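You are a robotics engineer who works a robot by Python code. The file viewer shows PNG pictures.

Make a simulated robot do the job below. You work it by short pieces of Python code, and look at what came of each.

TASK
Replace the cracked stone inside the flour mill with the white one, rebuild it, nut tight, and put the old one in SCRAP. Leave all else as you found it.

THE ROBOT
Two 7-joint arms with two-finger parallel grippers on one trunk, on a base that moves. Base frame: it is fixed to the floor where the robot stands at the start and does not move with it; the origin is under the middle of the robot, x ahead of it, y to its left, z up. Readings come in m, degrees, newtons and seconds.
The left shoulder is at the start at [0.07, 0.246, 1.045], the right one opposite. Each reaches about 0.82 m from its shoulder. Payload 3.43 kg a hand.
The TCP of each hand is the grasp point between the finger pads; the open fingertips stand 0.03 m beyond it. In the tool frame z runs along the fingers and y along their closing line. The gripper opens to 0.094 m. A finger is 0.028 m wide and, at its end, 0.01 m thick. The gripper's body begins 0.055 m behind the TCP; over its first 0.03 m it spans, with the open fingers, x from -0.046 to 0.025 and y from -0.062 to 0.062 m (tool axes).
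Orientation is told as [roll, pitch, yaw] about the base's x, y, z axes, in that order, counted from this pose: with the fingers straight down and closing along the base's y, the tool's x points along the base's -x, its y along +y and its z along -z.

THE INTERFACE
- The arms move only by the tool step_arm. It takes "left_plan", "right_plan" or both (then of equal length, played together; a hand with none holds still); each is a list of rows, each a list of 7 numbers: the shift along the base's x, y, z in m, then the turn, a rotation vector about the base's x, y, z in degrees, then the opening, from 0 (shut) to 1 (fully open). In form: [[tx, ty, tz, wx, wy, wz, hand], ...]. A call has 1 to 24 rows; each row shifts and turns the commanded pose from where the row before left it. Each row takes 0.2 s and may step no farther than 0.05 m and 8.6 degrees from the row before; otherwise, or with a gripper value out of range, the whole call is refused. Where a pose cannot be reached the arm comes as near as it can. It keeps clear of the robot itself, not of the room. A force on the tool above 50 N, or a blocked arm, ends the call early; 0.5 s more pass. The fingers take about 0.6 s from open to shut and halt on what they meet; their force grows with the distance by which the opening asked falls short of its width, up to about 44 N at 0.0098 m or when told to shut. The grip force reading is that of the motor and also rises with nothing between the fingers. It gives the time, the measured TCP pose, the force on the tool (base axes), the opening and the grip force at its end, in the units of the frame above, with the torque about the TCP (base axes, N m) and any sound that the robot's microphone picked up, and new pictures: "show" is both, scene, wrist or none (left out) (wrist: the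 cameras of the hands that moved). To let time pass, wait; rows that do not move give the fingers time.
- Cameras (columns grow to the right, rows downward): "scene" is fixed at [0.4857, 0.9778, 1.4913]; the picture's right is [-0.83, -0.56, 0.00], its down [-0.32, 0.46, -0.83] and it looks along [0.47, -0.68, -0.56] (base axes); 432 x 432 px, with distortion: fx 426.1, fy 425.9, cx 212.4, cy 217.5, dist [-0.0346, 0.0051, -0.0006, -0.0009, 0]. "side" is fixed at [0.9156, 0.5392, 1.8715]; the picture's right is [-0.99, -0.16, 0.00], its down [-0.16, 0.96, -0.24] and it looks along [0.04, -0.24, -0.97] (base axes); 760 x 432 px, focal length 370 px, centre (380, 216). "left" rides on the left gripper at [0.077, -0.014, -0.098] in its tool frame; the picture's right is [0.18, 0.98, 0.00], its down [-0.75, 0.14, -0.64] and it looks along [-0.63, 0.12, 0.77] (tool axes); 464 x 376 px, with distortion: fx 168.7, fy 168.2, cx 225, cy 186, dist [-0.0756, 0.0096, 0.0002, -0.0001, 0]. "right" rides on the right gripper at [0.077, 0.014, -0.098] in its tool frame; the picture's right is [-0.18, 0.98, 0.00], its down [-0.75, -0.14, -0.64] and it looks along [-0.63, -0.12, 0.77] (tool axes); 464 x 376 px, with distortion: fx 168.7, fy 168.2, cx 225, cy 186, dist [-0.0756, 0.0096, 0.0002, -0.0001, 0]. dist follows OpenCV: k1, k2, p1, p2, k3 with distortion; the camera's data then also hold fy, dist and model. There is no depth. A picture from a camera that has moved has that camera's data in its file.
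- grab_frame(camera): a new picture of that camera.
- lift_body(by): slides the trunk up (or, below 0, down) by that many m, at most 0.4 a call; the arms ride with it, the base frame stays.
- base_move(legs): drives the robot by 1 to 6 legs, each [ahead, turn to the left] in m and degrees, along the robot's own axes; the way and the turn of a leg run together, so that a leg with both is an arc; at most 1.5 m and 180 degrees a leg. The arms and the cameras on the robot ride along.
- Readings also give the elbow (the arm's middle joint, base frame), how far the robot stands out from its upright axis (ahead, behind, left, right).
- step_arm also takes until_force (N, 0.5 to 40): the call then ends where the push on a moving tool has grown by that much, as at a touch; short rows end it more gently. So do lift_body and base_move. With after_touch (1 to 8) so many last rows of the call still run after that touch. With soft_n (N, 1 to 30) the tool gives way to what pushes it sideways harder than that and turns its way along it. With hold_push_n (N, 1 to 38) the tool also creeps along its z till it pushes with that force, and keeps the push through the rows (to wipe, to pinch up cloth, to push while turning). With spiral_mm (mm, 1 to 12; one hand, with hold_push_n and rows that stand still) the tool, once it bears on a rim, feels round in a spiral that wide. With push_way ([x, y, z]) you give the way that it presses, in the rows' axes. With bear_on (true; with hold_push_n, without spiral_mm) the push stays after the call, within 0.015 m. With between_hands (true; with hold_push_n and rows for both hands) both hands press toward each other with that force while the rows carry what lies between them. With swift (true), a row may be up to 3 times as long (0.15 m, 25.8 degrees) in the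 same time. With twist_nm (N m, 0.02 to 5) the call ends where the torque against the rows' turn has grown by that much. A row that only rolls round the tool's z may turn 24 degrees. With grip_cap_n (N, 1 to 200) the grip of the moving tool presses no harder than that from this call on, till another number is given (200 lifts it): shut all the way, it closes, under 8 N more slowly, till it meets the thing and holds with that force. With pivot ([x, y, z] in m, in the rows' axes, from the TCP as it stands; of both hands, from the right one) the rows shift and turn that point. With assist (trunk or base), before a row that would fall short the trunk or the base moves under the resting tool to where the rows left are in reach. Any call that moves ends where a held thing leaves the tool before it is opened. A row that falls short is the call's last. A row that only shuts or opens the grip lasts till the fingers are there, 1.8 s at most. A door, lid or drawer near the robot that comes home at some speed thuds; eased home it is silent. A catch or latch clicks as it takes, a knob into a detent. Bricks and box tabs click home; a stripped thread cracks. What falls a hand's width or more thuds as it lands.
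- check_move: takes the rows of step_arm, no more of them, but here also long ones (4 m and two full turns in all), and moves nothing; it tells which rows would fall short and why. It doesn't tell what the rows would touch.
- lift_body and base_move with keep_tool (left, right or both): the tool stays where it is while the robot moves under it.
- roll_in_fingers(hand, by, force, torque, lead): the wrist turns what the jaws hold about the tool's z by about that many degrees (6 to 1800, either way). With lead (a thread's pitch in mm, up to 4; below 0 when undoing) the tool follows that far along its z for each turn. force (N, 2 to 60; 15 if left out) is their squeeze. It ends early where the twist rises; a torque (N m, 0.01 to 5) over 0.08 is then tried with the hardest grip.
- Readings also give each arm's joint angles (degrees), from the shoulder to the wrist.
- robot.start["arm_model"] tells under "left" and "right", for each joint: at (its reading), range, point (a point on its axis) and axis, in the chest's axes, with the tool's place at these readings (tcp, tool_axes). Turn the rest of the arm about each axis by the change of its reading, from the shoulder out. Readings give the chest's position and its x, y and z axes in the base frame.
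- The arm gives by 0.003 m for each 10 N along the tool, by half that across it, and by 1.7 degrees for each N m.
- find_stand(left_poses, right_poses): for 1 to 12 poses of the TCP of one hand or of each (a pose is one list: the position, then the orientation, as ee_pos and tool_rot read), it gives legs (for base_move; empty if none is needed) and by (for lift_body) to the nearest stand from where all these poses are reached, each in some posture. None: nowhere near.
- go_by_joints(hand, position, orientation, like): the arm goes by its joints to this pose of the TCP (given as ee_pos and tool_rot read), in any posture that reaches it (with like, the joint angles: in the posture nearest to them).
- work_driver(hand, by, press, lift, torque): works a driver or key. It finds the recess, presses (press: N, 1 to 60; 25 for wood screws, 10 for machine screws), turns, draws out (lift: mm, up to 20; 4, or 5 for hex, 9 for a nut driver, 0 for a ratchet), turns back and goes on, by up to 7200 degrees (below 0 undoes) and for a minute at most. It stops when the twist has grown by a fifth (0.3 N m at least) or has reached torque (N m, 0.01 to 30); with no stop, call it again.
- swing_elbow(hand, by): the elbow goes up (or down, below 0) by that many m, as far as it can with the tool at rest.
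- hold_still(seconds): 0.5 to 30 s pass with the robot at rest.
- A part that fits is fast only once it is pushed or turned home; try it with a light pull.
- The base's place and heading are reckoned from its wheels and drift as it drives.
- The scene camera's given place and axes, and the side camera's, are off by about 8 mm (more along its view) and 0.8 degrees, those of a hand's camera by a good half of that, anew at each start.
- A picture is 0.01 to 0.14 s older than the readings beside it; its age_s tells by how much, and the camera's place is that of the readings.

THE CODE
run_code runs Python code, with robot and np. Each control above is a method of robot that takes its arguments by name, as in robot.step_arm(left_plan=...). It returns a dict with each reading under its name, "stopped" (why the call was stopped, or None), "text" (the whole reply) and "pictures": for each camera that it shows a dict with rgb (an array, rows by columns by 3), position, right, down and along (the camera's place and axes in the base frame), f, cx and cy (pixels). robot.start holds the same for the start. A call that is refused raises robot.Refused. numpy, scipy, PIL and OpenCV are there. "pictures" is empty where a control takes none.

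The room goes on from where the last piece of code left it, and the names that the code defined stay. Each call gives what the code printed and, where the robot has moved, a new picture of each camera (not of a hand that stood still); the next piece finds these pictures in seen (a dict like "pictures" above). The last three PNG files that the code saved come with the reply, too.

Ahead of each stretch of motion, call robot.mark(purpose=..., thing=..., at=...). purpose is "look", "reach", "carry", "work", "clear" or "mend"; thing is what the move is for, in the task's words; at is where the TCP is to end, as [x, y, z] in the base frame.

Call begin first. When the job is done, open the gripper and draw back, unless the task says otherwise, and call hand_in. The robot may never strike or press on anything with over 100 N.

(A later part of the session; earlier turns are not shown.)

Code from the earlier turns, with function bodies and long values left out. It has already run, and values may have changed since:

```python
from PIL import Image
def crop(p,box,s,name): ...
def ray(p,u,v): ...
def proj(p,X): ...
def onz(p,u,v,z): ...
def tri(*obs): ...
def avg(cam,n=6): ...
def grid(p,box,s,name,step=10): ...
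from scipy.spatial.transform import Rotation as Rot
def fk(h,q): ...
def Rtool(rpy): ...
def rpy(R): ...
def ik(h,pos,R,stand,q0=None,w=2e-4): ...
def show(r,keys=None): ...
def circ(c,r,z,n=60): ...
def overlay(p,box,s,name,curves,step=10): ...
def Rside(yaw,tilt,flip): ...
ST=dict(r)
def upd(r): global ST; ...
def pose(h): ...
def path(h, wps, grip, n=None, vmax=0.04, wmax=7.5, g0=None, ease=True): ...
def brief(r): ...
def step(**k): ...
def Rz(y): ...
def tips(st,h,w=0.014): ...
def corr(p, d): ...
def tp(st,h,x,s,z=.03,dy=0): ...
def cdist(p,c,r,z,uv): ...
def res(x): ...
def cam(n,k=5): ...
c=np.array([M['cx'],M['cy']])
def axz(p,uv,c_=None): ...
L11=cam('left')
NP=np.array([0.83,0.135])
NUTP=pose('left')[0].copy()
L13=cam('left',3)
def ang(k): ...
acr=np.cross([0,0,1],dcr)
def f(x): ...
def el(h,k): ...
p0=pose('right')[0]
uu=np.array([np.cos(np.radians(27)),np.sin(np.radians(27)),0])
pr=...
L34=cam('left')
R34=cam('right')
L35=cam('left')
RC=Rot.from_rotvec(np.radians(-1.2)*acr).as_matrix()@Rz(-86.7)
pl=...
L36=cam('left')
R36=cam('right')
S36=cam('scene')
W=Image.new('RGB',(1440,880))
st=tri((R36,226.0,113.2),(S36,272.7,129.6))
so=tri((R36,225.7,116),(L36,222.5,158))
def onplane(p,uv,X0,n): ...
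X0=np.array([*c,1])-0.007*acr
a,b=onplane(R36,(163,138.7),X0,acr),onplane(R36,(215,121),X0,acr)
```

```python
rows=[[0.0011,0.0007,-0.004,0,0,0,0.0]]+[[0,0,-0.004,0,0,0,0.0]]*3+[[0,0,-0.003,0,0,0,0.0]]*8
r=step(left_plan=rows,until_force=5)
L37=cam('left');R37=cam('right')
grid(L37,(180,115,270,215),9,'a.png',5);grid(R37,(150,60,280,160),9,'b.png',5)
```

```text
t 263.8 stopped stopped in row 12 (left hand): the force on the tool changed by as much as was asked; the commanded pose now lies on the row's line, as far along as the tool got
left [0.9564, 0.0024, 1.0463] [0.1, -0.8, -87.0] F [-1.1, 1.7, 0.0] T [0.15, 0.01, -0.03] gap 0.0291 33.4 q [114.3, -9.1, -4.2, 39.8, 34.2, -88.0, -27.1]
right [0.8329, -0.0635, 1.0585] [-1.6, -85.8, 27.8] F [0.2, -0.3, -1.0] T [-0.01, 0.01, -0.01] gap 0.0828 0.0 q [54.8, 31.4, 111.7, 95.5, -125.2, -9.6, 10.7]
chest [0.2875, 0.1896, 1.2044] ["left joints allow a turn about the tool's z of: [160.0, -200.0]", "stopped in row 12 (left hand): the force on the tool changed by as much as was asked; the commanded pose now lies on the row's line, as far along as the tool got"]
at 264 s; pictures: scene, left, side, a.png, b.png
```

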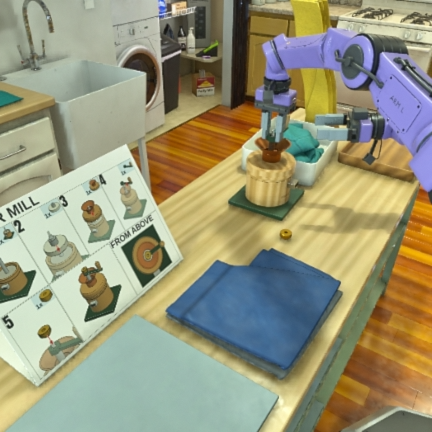

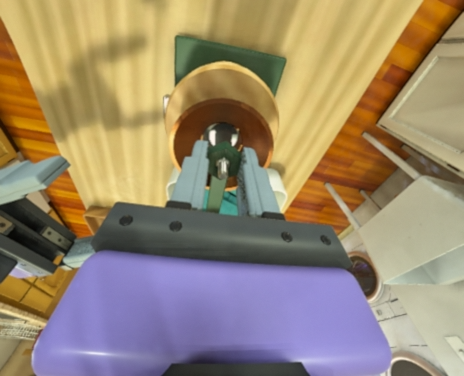

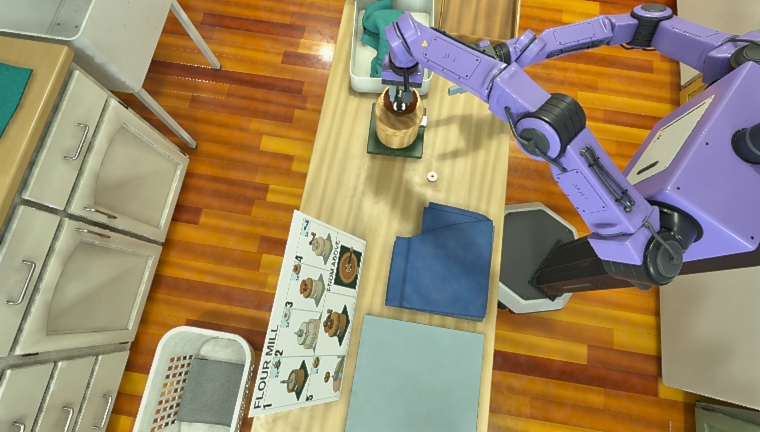

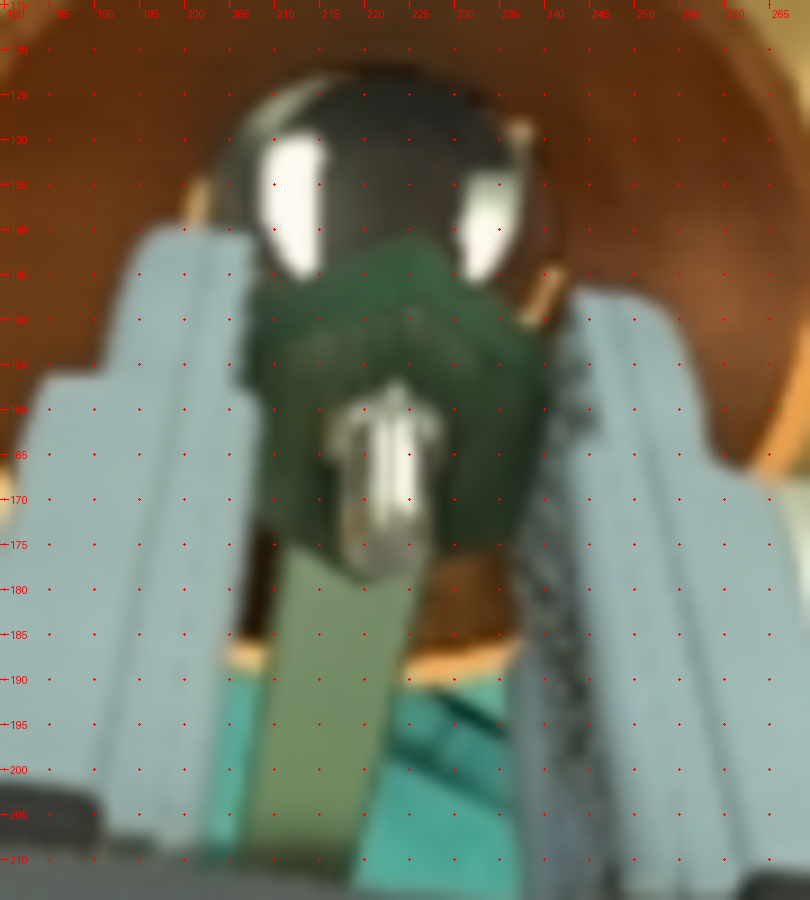

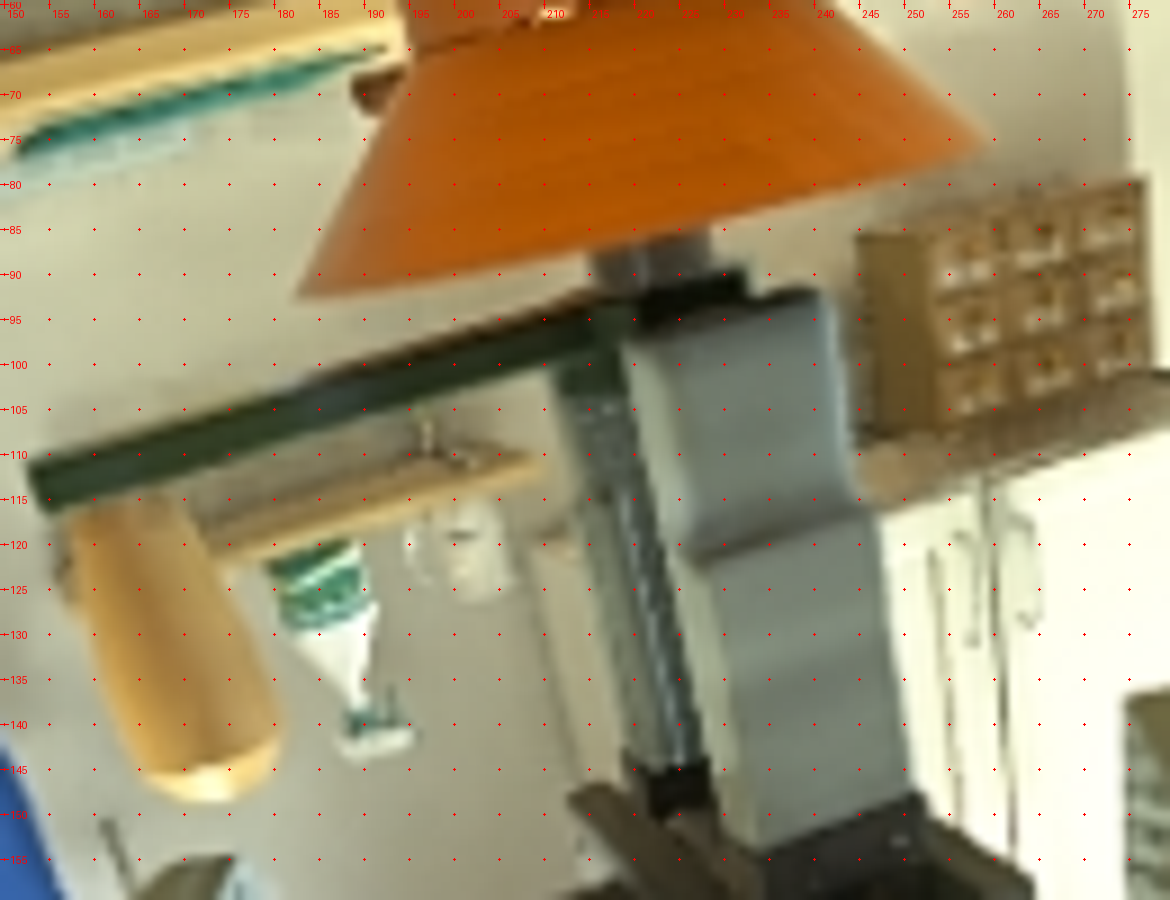

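```python
robot.mark(purpose='clear',thing='crank',at=[*c,1.09])
r=step(left_plan=[[0,-0.0003,-0.0012,0,0,0,0.0],[0,0,0,0,0,0,0.46],[0,0,0,0,0,0,0.46]])
robot.mark(purpose='reach',thing='nut',at=NUTP.tolist())
pl=path('left',[((*c,1.092),Rz(-85)),((0.895,0.12,1.075),Rz(-45)),((*NUTP[:2],0.97),Rz(-4)),((*NUTP[:2],0.875),Rz(0))],0.48)
print(robot.check_move(left_plan=pl)['text'])
r=step(left_plan=pl)
L38=cam('left');R38=cam('right')
W=Image.new('RGB',(1440,880));W.paste(grid(L13,(180,105,270,215),8,None,5),(0,0));W.paste(grid(L38,(180,105,270,215),8,None,5),(720,0));W.save('a.png')
grid(R38,(140,60,270,160),9,'b.png',5)
```

```text
t 264.7 stopped None
left [0.9574, 0.0013, 1.0441] [0.0, -1.6, -87.0] F [0.2, 0.5, 0.5] T [0.0, 0.0, 0.01] gap 0.0431 0.1 q [114.4, -9.0, -3.9, 40.1, 34.3, -87.3, -27.6]
right [0.8329, -0.0639, 1.0586] [-1.6, -85.8, 27.8] F [0.5, 0.1, 0.2] T [0.01, 0.0, 0.0] gap 0.0828 0.0 q [54.8, 31.4, 111.7, 95.5, -125.2, -9.6, 10.7]
chest [0.2876, 0.1893, 1.2045] ["left joints allow a turn about the tool's z of: [160.0, -200.0]"]
every row is in reach
t 268.5 stopped None
left [0.8313, 0.1346, 0.8751] [0.0, 0.5, 0.0] F [0.1, -0.1, -0.1] T [0.01, 0.03, 0.01] gap 0.045 0.0 q [125.5, -10.1, -3.9, 98.8, 28.2, -32.8, 26.5]
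right [0.8332, -0.0639, 1.0584] [-1.2, -85.9, 27.6] F [-0.2, 0.2, -0.3] T [0.02, 0.03, 0.0] gap 0.0828 0.1 q [54.8, 31.4, 111.7, 95.5, -125.3, -9.6, 10.7]
chest [0.2878, 0.1891, 1.2045] ["left joints allow a turn about the tool's z of: [270.0, -60.0]"]
at 269 s; pictures: scene, left, side, a.png, b.png
```

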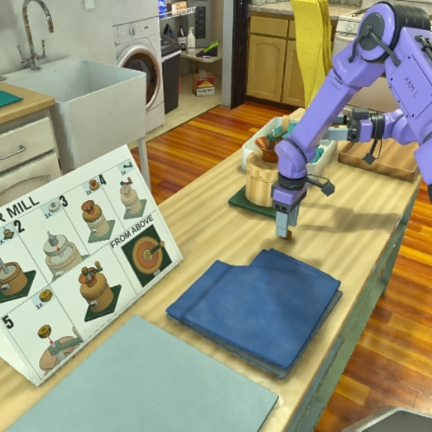

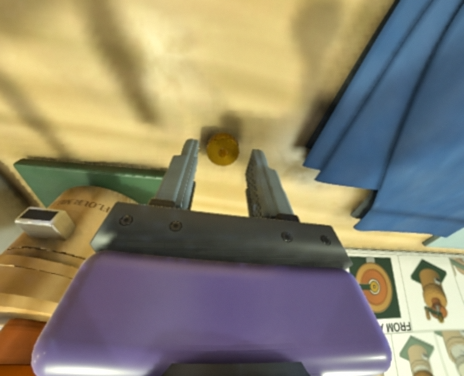

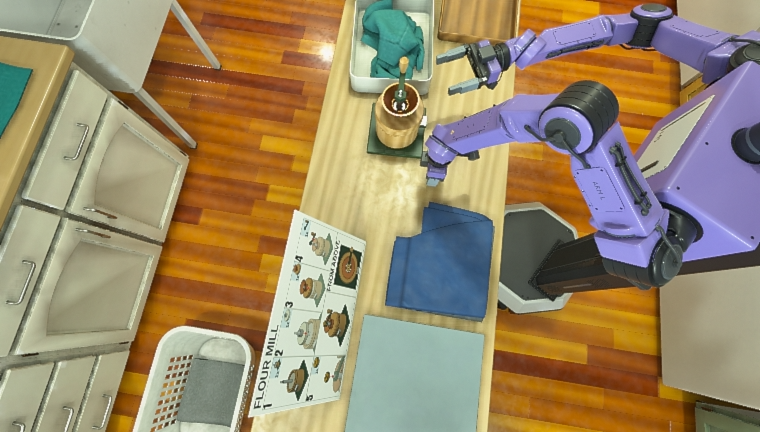

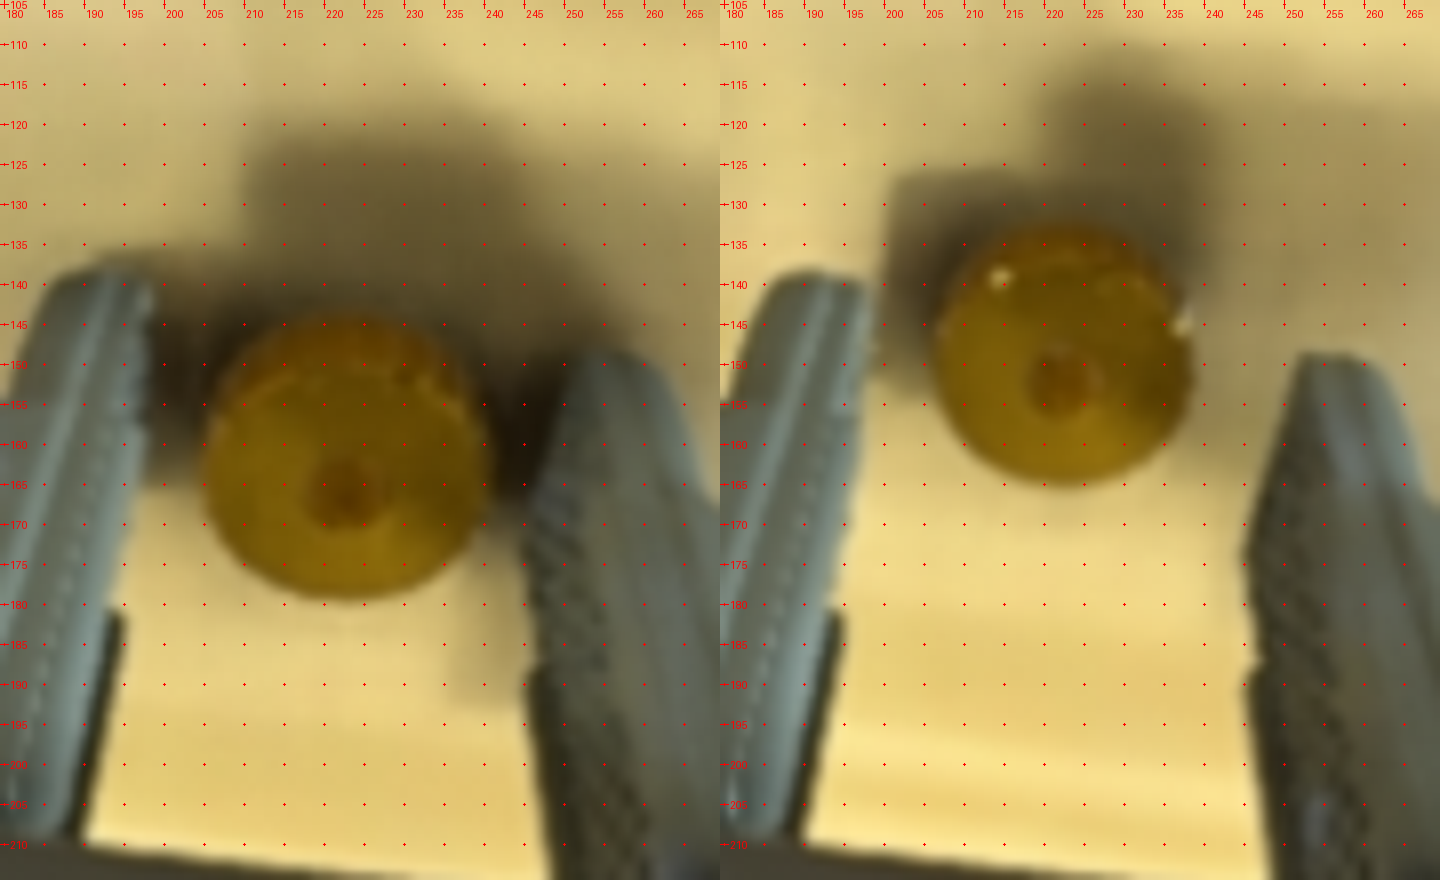

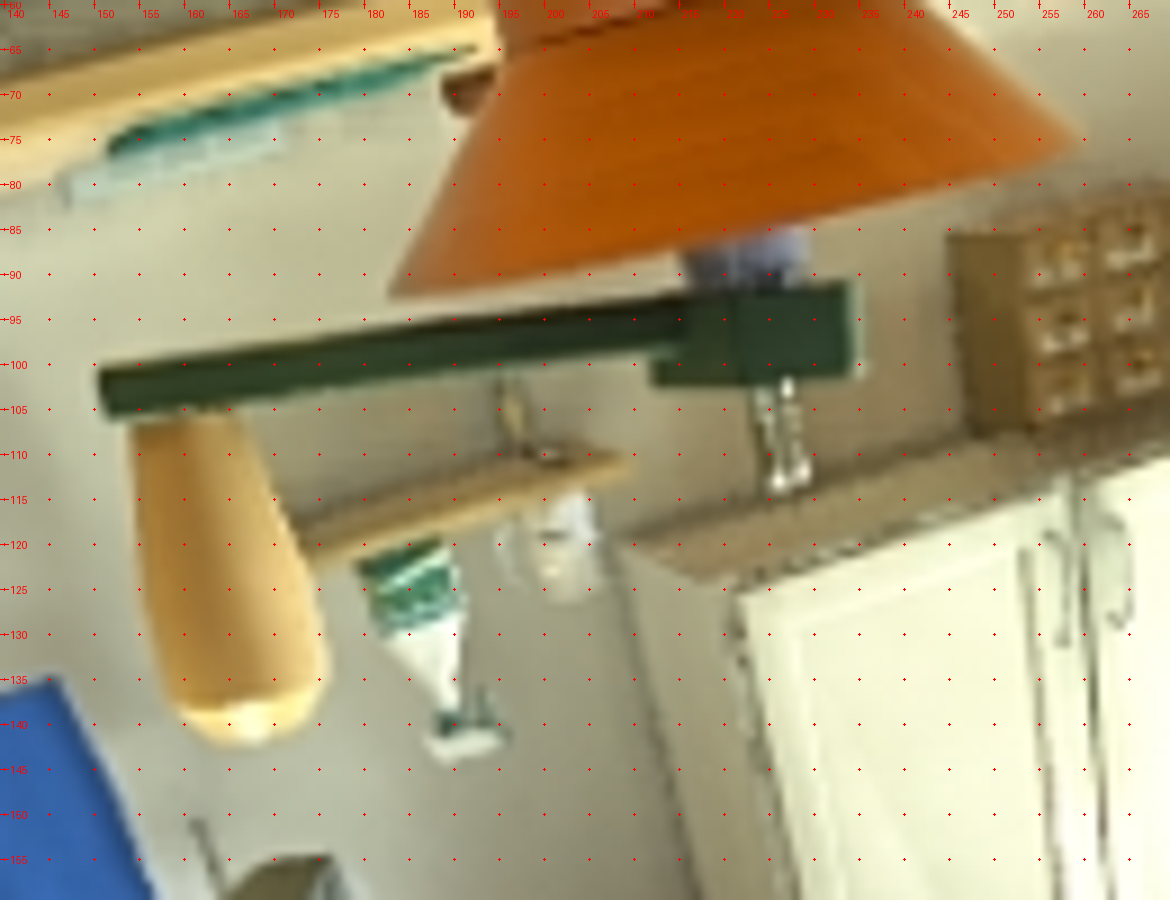

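```python
n1=onz(L38,222.4,151.8,.8345);n2=onz(L13,222.8,166,.8345);print(n1,n2,NUTP)
tgt=np.array([*(NUTP[:2]+(n1-n2)[:2]),0.854])
r=step(left_plan=path('left',[(tgt,Rz(0))],0.44,n=3))
L39=cam('left');grid(L39,(195,130,255,195),12,'a.png',5)
```

```text
[0.82862972 0.13487335 0.8345    ] [0.82998793 0.13428573 0.8345    ] [0.831  0.136  0.8536]
t 269.6 stopped None
left [0.8296, 0.1378, 0.8537] [0.3, 0.0, 0.1] F [1.1, 0.6, 0.2] T [-0.01, 0.01, 0.02] gap 0.0411 0.1 q [122.2, -10.1, -4.1, 97.6, 27.7, -30.1, 25.7]
right [0.8331, -0.064, 1.0584] [-1.2, -85.9, 27.6] F [1.0, 0.6, 0.9] T [-0.03, 0.04, 0.04] gap 0.0828 0.1 q [54.8, 31.4, 111.7, 95.5, -125.2, -9.6, 10.7]
chest [0.2877, 0.1891, 1.2045] ["left joints allow a turn about the tool's z of: [270.0, -70.0]"]
at 270 s; pictures: scene, left, side, a.png
```

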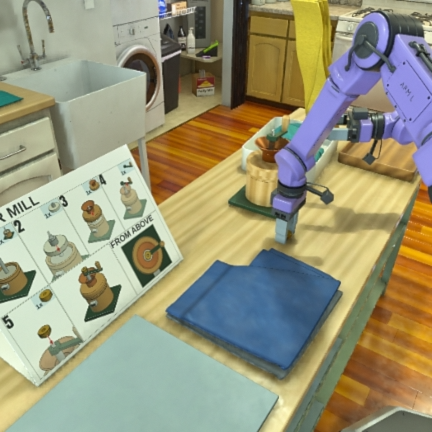

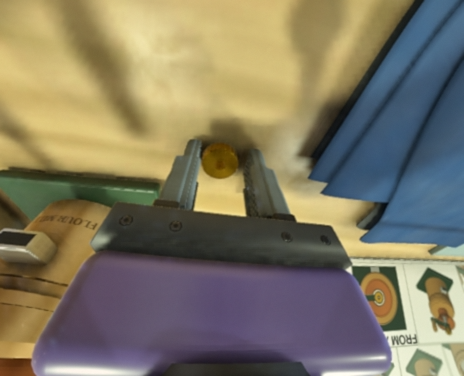

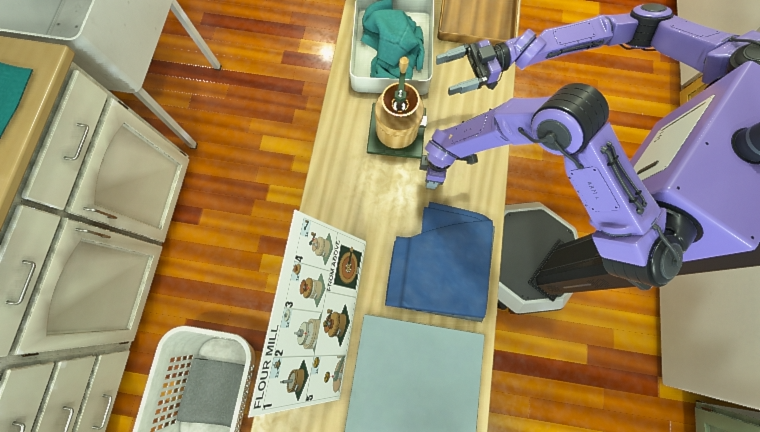

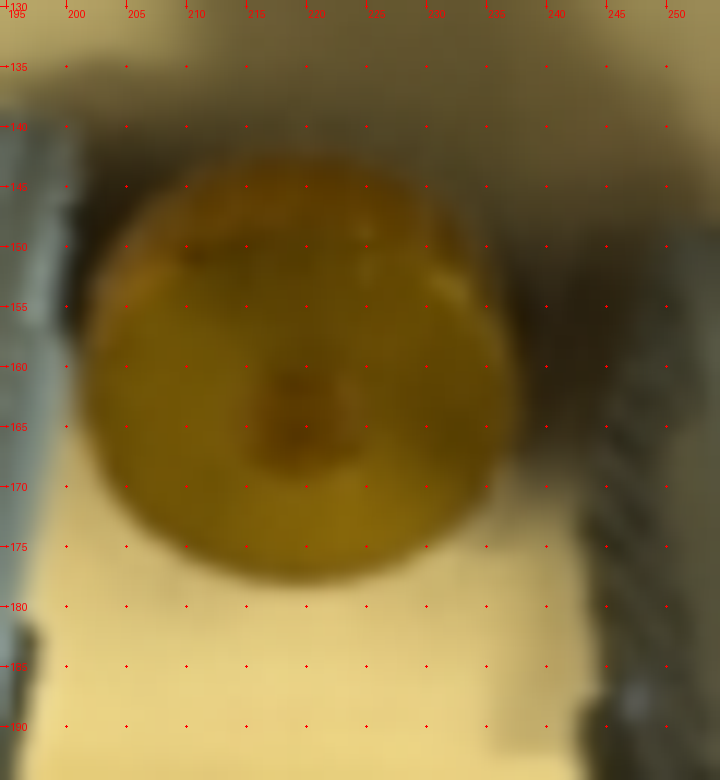

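```python
r=step(left_plan=[[-0.0005,-0.0024,0,0,0,0,0.42],[0,0,0,0,0,0,0.40],[0,0,0,0,0,0,0.0],[0,0,0,0,0,0,0.0]],grip_cap_n=25)
L40=cam('left')
robot.mark(purpose='carry',thing='nut',at=[*c,1.0625])
pl=path('left',[((*NP,0.97),Rz(10)),((0.90,0.125,1.078),Rz(50)),((*c,1.095),Rz(93)),((*c,1.08),None)],0.0)
print(robot.check_move(left_plan=pl)['text'])
r=step(left_plan=pl)
L41=cam('left');R41=cam('right');S41=cam('scene')
W=Image.new('RGB',(1440,880));W.paste(grid(L11,(180,105,270,215),8,None,5),(0,0));W.paste(grid(L41,(180,105,270,215),8,None,5),(720,0));W.save('a.png')
grid(R41,(195,80,260,145),15,'b.png',5);grid(S41,(250,100,300,150),16,'c.png',5)
```

```text
t 271.3 stopped None
left [0.8295, 0.1354, 0.854] [0.2, -0.1, 0.1] F [-0.8, 0.8, 1.3] T [-0.01, 0.02, -0.01] gap 0.0286 26.2 q [122.3, -10.2, -3.9, 97.7, 27.7, -29.9, 25.8]
right [0.8332, -0.0638, 1.0584] [-1.3, -85.8, 27.7] F [-0.8, -0.4, 0.5] T [0.0, -0.02, -0.02] gap 0.0828 0.0 q [54.8, 31.4, 111.7, 95.5, -125.2, -9.6, 10.7]
chest [0.2878, 0.1893, 1.2045] ["left joints allow a turn about the tool's z of: [270.0, -70.0]"]
every row is in reach
t 275.0 stopped None
left [0.9549, 0.0004, 1.0798] [-0.4, -0.1, 93.2] F [0.2, 0.1, -0.3] T [0.0, -0.05, 0.04] gap 0.0286 26.0 q [115.8, -12.4, -12.7, 37.4, 45.4, -94.7, 153.9]
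right [0.8331, -0.064, 1.0584] [-1.2, -85.8, 27.6] F [-0.6, 0.1, 0.3] T [0.01, 0.0, 0.01] gap 0.0828 0.0 q [54.7, 31.4, 111.7, 95.5, -125.3, -9.6, 10.7]
chest [0.2878, 0.1884, 1.207] ["left joints allow a turn about the tool's z of: [350.0, -20.0]"]
at 275 s; pictures: scene, left, side, a.png, b.png, c.png
```

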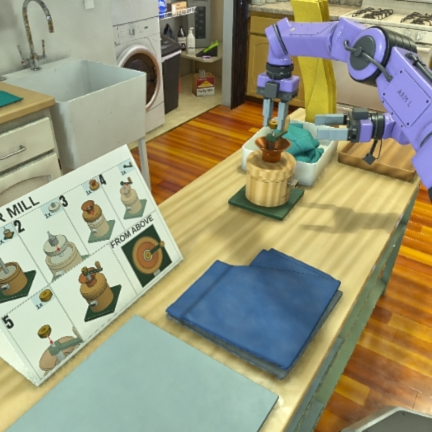

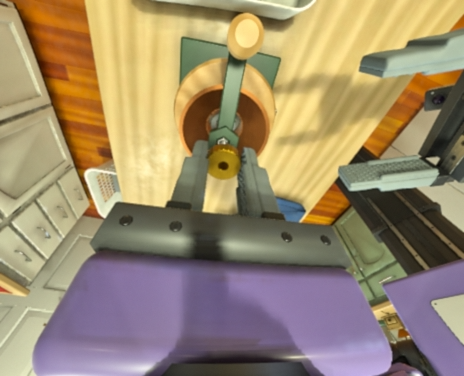

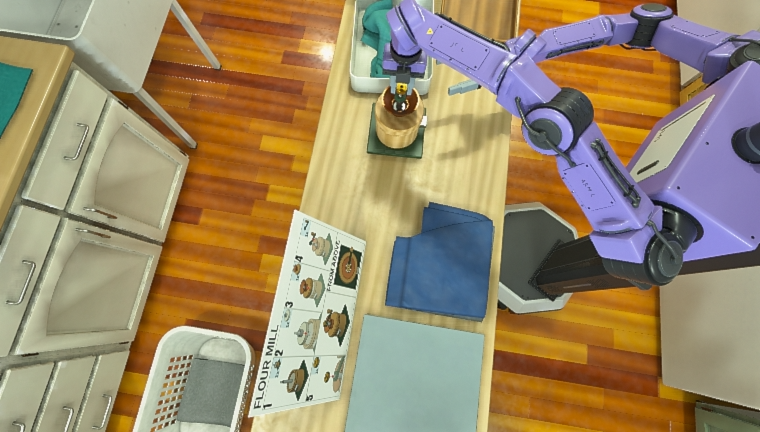

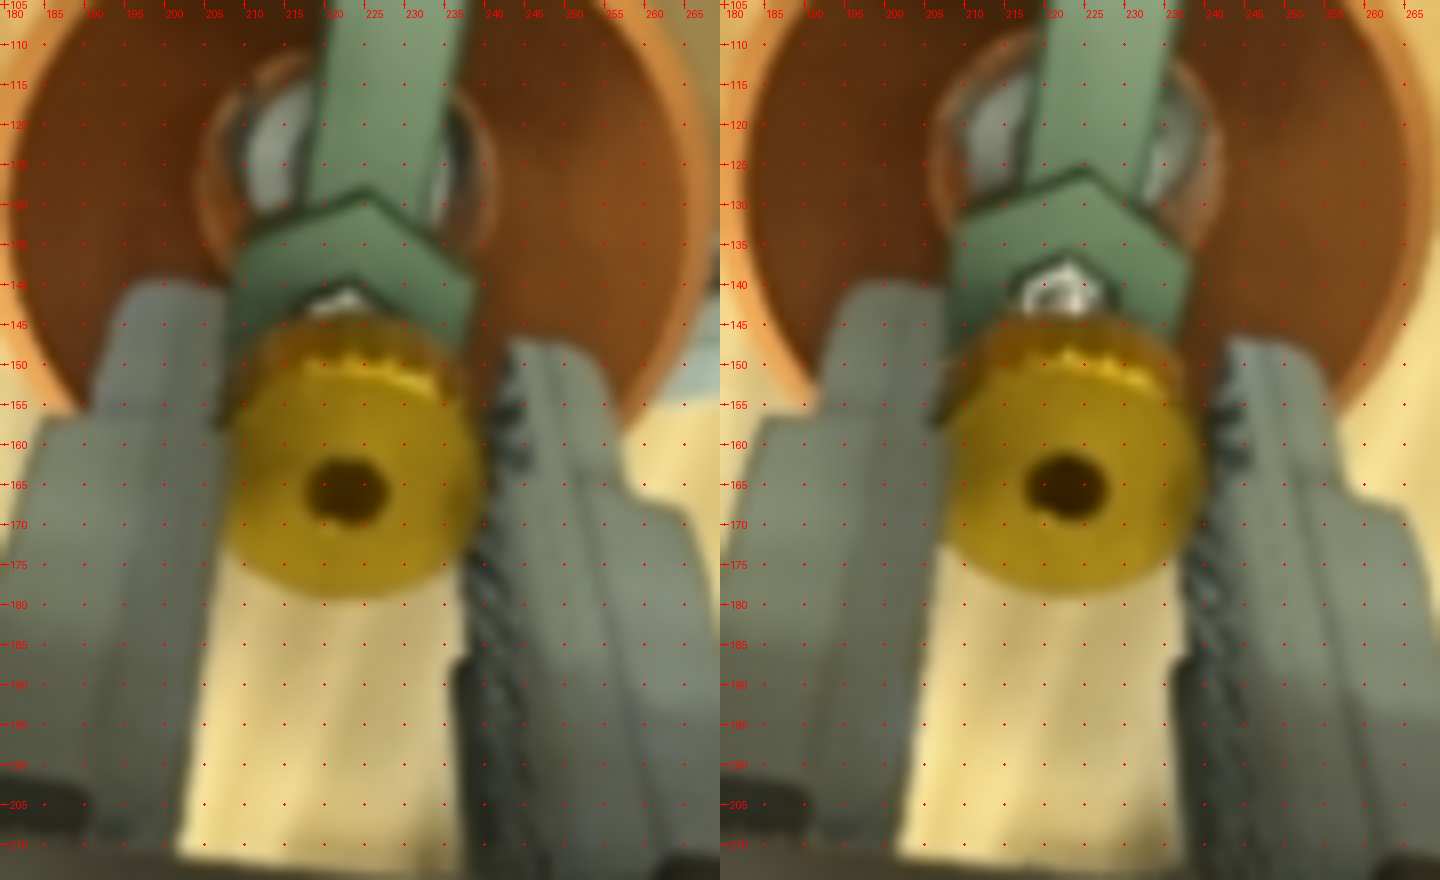

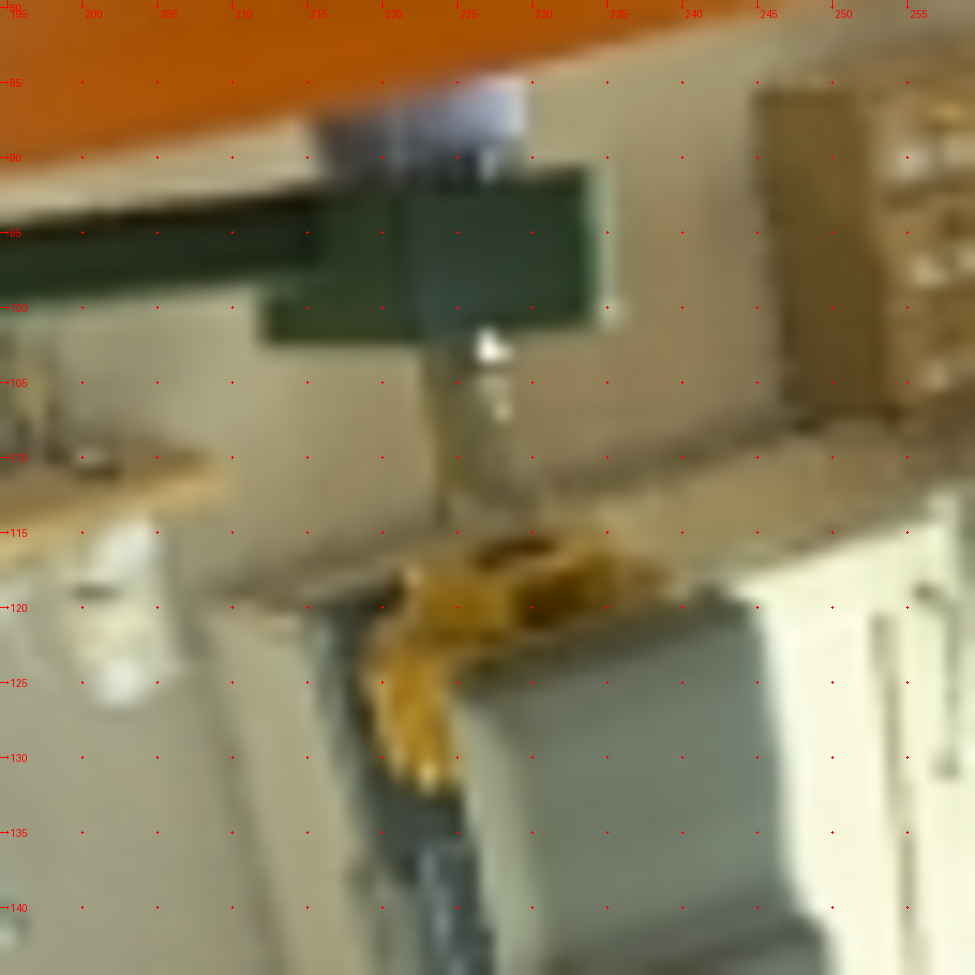

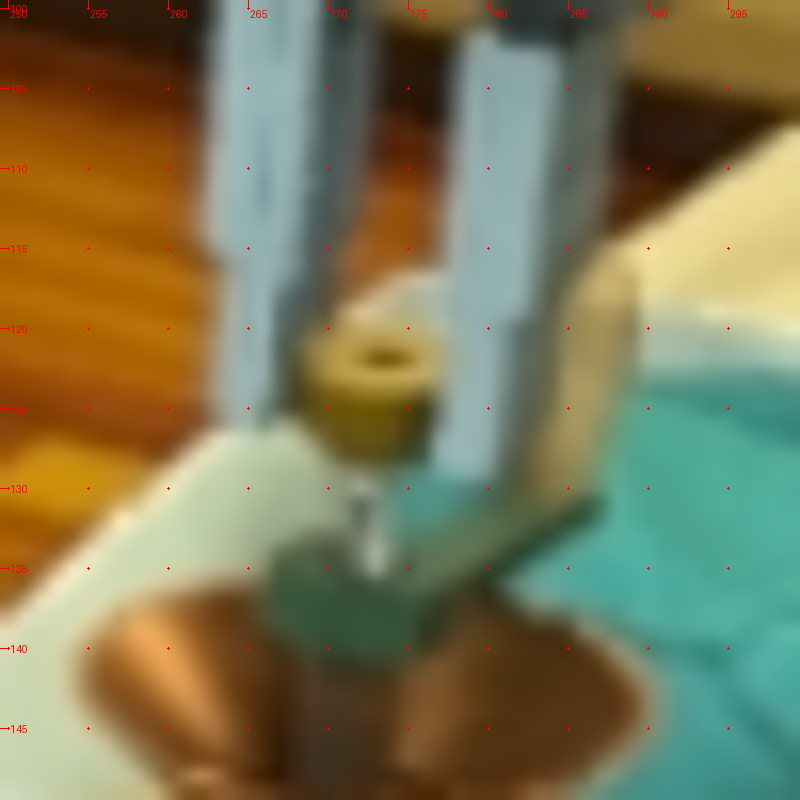

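```python
rows=[[0.0004,-0.0009,-0.002,0,0,0,0.0]]+[[0,0,-0.003,0,0,0,0.0]]*4+[[0,0,-0.002,0,0,0,0.0]]*5
r=step(left_plan=rows,until_force=4)
L42=cam('left');R42=cam('right')
grid(L42,(180,115,270,205),9,'a.png',5);grid(R42,(195,80,260,145),14,'b.png',5)
```

```text
t 277.3 stopped stopped in row 9 (left hand): the force on the tool changed by as much as was asked; the commanded pose now lies on the row's line, as far along as the tool got
left [0.9575, -0.0007, 1.0633] [-0.5, 0.0, 93.1] F [2.1, -1.4, -1.2] T [-0.05, -0.04, 0.0] gap 0.0285 26.0 q [114.5, -12.6, -13.0, 37.9, 44.7, -92.4, 152.7]
right [0.8338, -0.0636, 1.058] [-0.8, -85.8, 27.1] F [0.0, 0.4, 0.8] T [0.02, 0.0, 0.04] gap 0.0828 0.1 q [54.8, 31.4, 111.6, 95.5, -125.3, -9.5, 10.6]
chest [0.2883, 0.1881, 1.2069] ["left joints allow a turn about the tool's z of: [340.0, -20.0]", "stopped in row 9 (left hand): the force on the tool changed by as much as was asked; the commanded pose now lies on the row's line, as far along as the tool got"]
at 277 s; pictures: scene, left, side, a.png, b.png
```

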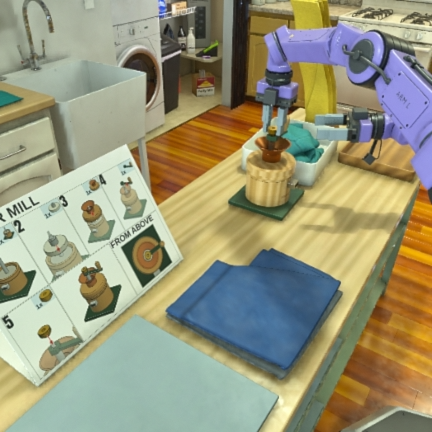

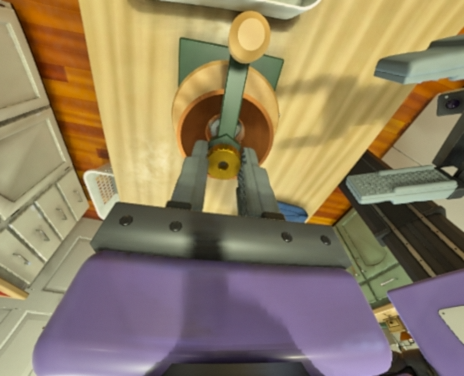

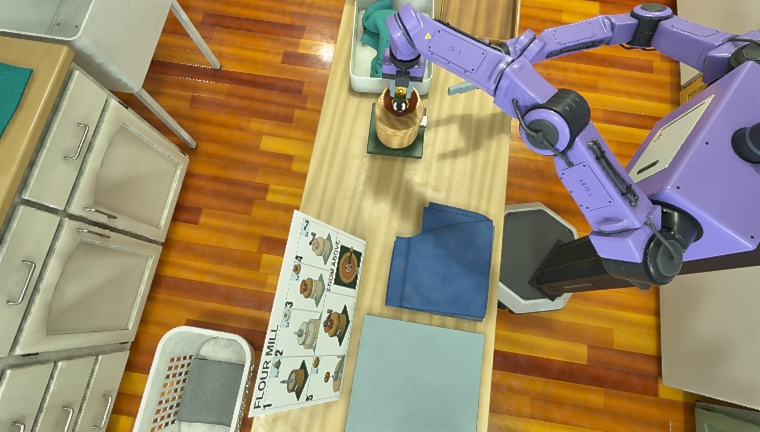

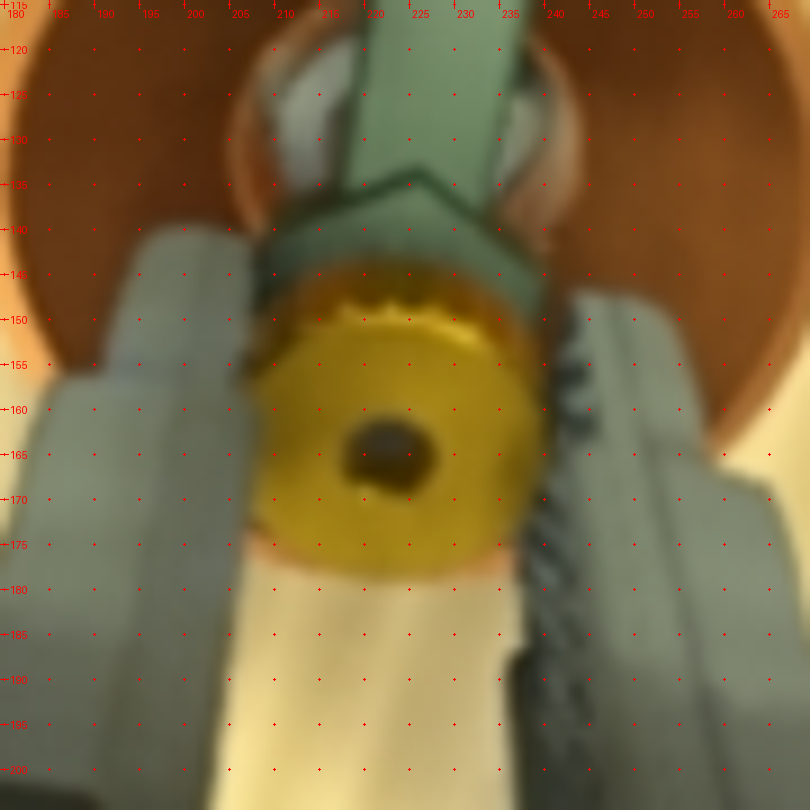

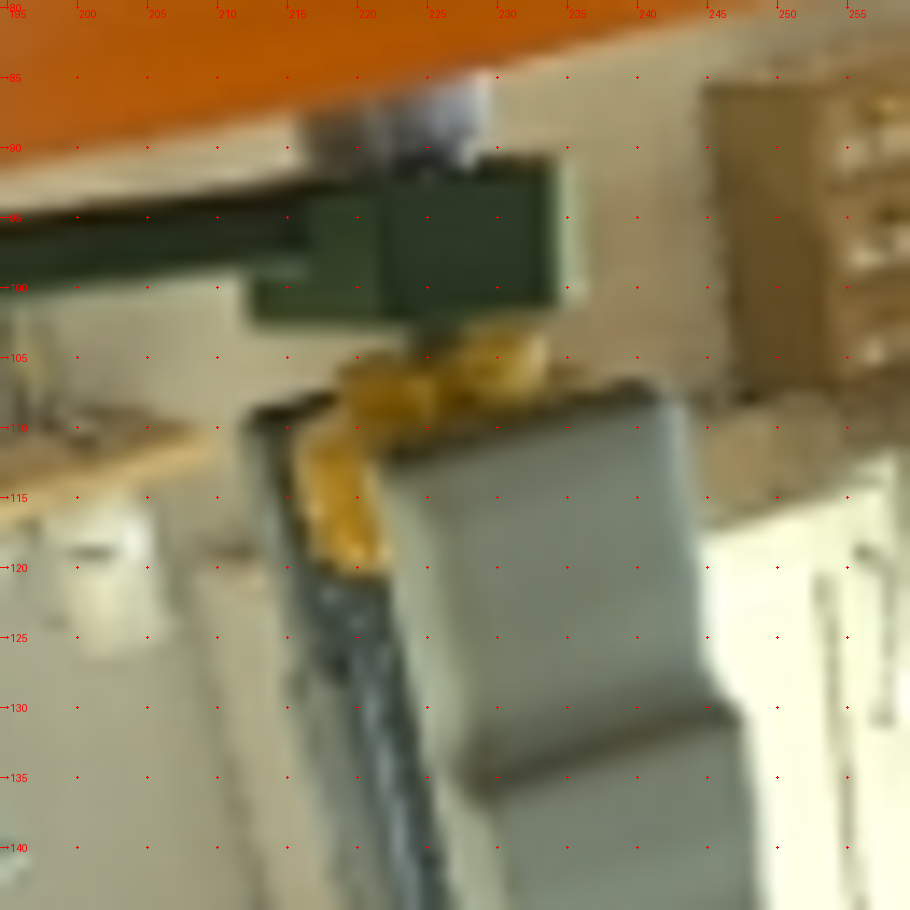

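```python
robot.mark(purpose='work',thing='nut',at=[*c,1.058])
r=step(left_plan=[[0,0,0,0,0,-20,0.0]]*16,hold_push_n=4,twist_nm=0.3)
L43=cam('left');R43=cam('right')
grid(L43,(180,115,270,205),9,'a.png',5);grid(R43,(145,75,260,150),10,'b.png',5)
```

```text
t 281.1 stopped None
left [0.9571, -0.0005, 1.0624] [-0.1, 0.1, 132.8] F [1.8, -3.1, 4.2] T [-0.01, -0.02, 0.03] gap 0.0285 24.0 q [111.2, 3.7, 33.1, 37.4, -3.9, -95.3, -152.0]
right [0.8335, -0.0637, 1.0582] [-0.9, -85.8, 27.3] F [0.3, 0.0, 0.3] T [-0.05, 0.01, -0.05] gap 0.0828 0.1 q [54.8, 31.4, 111.6, 95.5, -125.3, -9.5, 10.6]
chest [0.2879, 0.188, 1.207] ["left joints allow a turn about the tool's z of: [20.0, -340.0]"]
at 281 s; pictures: scene, left, side, a.png, b.png
```

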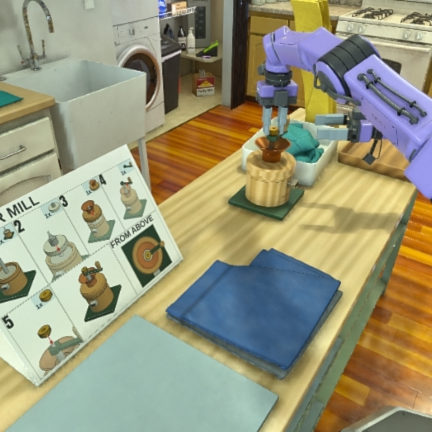

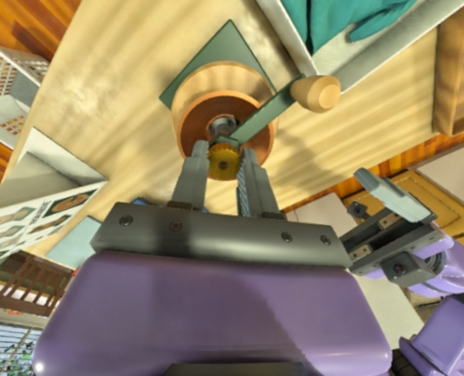

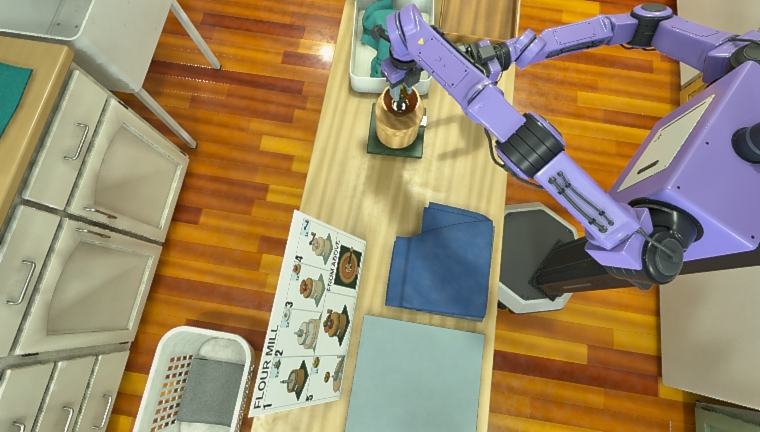

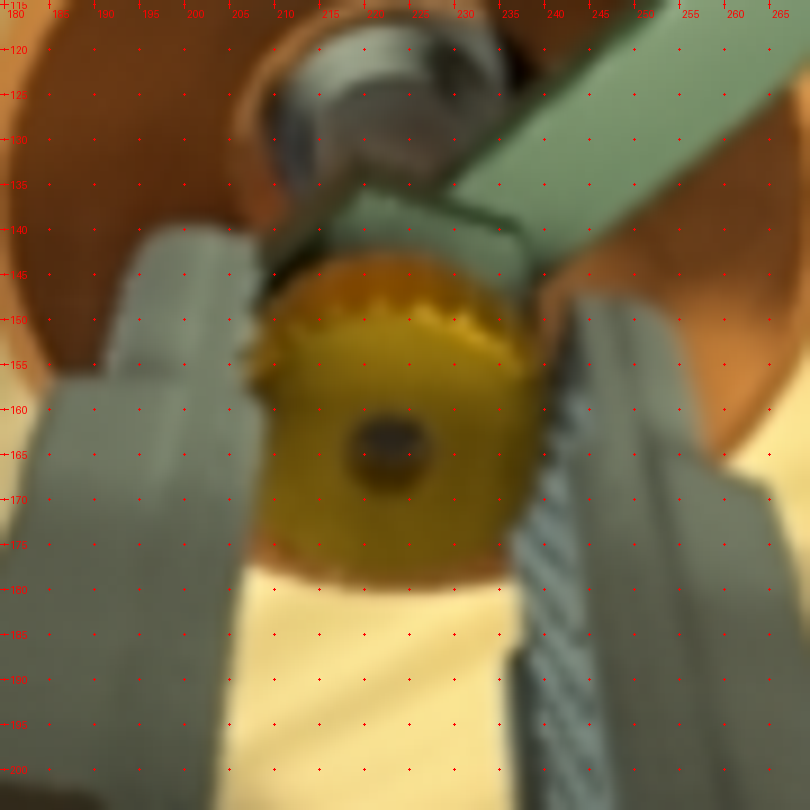

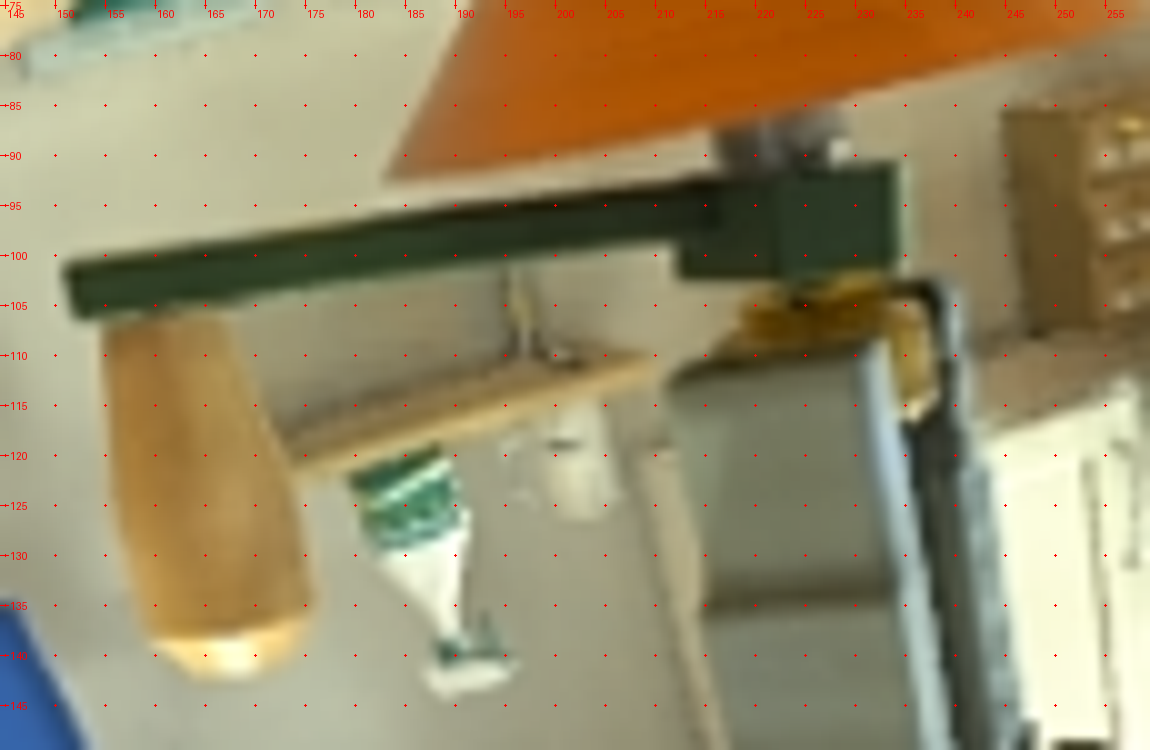

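```python
def back(deg,dxy=(0,0)):
    n=int(np.ceil(deg/23.5))
    r=upd(robot.step_arm(left_plan=[[0,0,0,0,0,0,0.42]]+[[dxy[0]/n,dxy[1]/n,0,0,0,deg/n,0.42]]*n))
    return r
def nutview(tag):
    R_=cam('right',3);return grid(R_,(145,75,260,135),6,None,5)
ims=[]
for k in range(3):
    back(320,(0.0003,-0.0004) if k==0 else (0,0))
    upd(robot.step_arm(left_plan=[[0,0,0,0,0,0,0.0]],grip_cap_n=15))
    r=upd(robot.step_arm(left_plan=[[0,0,0,0,0,-20,0.0]]*16,hold_push_n=3,twist_nm=0.2))
    print(k,r['t'],r['stopped'],r['left_ee_pos'],r['left_tool_rot'],r['left_wrist_force'],r['left_ft_torque'],r['left_finger_gap'],r['left_grasp_force'],[l for l in r['text'].split('\n') if 'sound' in l or 'heard' in l])
    ims.append(nutview(k))
    if r['stopped']: break
W=Image.new('RGB',(690,360*len(ims)));[W.paste(im,(0,360*i)) for i,im in enumerate(ims)];W.save('a.png')
L44=cam('left');grid(L44,(180,115,270,205),9,'b.png',5)
```

```text
0 290.3 None [0.957, 0.0012, 1.059] [-0.1, 0.2, 133.1] [0.3, 0.3, 2.8] [-0.02, 0.01, 0.03] 0.0292 12.6 []
1 300.4 None [0.9572, 0.0009, 1.0556] [-0.3, 0.0, 133.2] [2.6, -1.5, 2.7] [0.0, -0.03, 0.03] 0.0288 12.4 []
2 306.6 stopped in row 3 (left hand): the torque grew by the amount asked; the commanded pose is now the measured one [0.9563, -0.0007, 1.0554] [0.1, 0.0, 82.4] [1.5, -3.3, 0.7] [0.0, 0.08, 0.05] 0.0289 10.2 []
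at 311 s; pictures: scene, left, side, a.png, b.png
```

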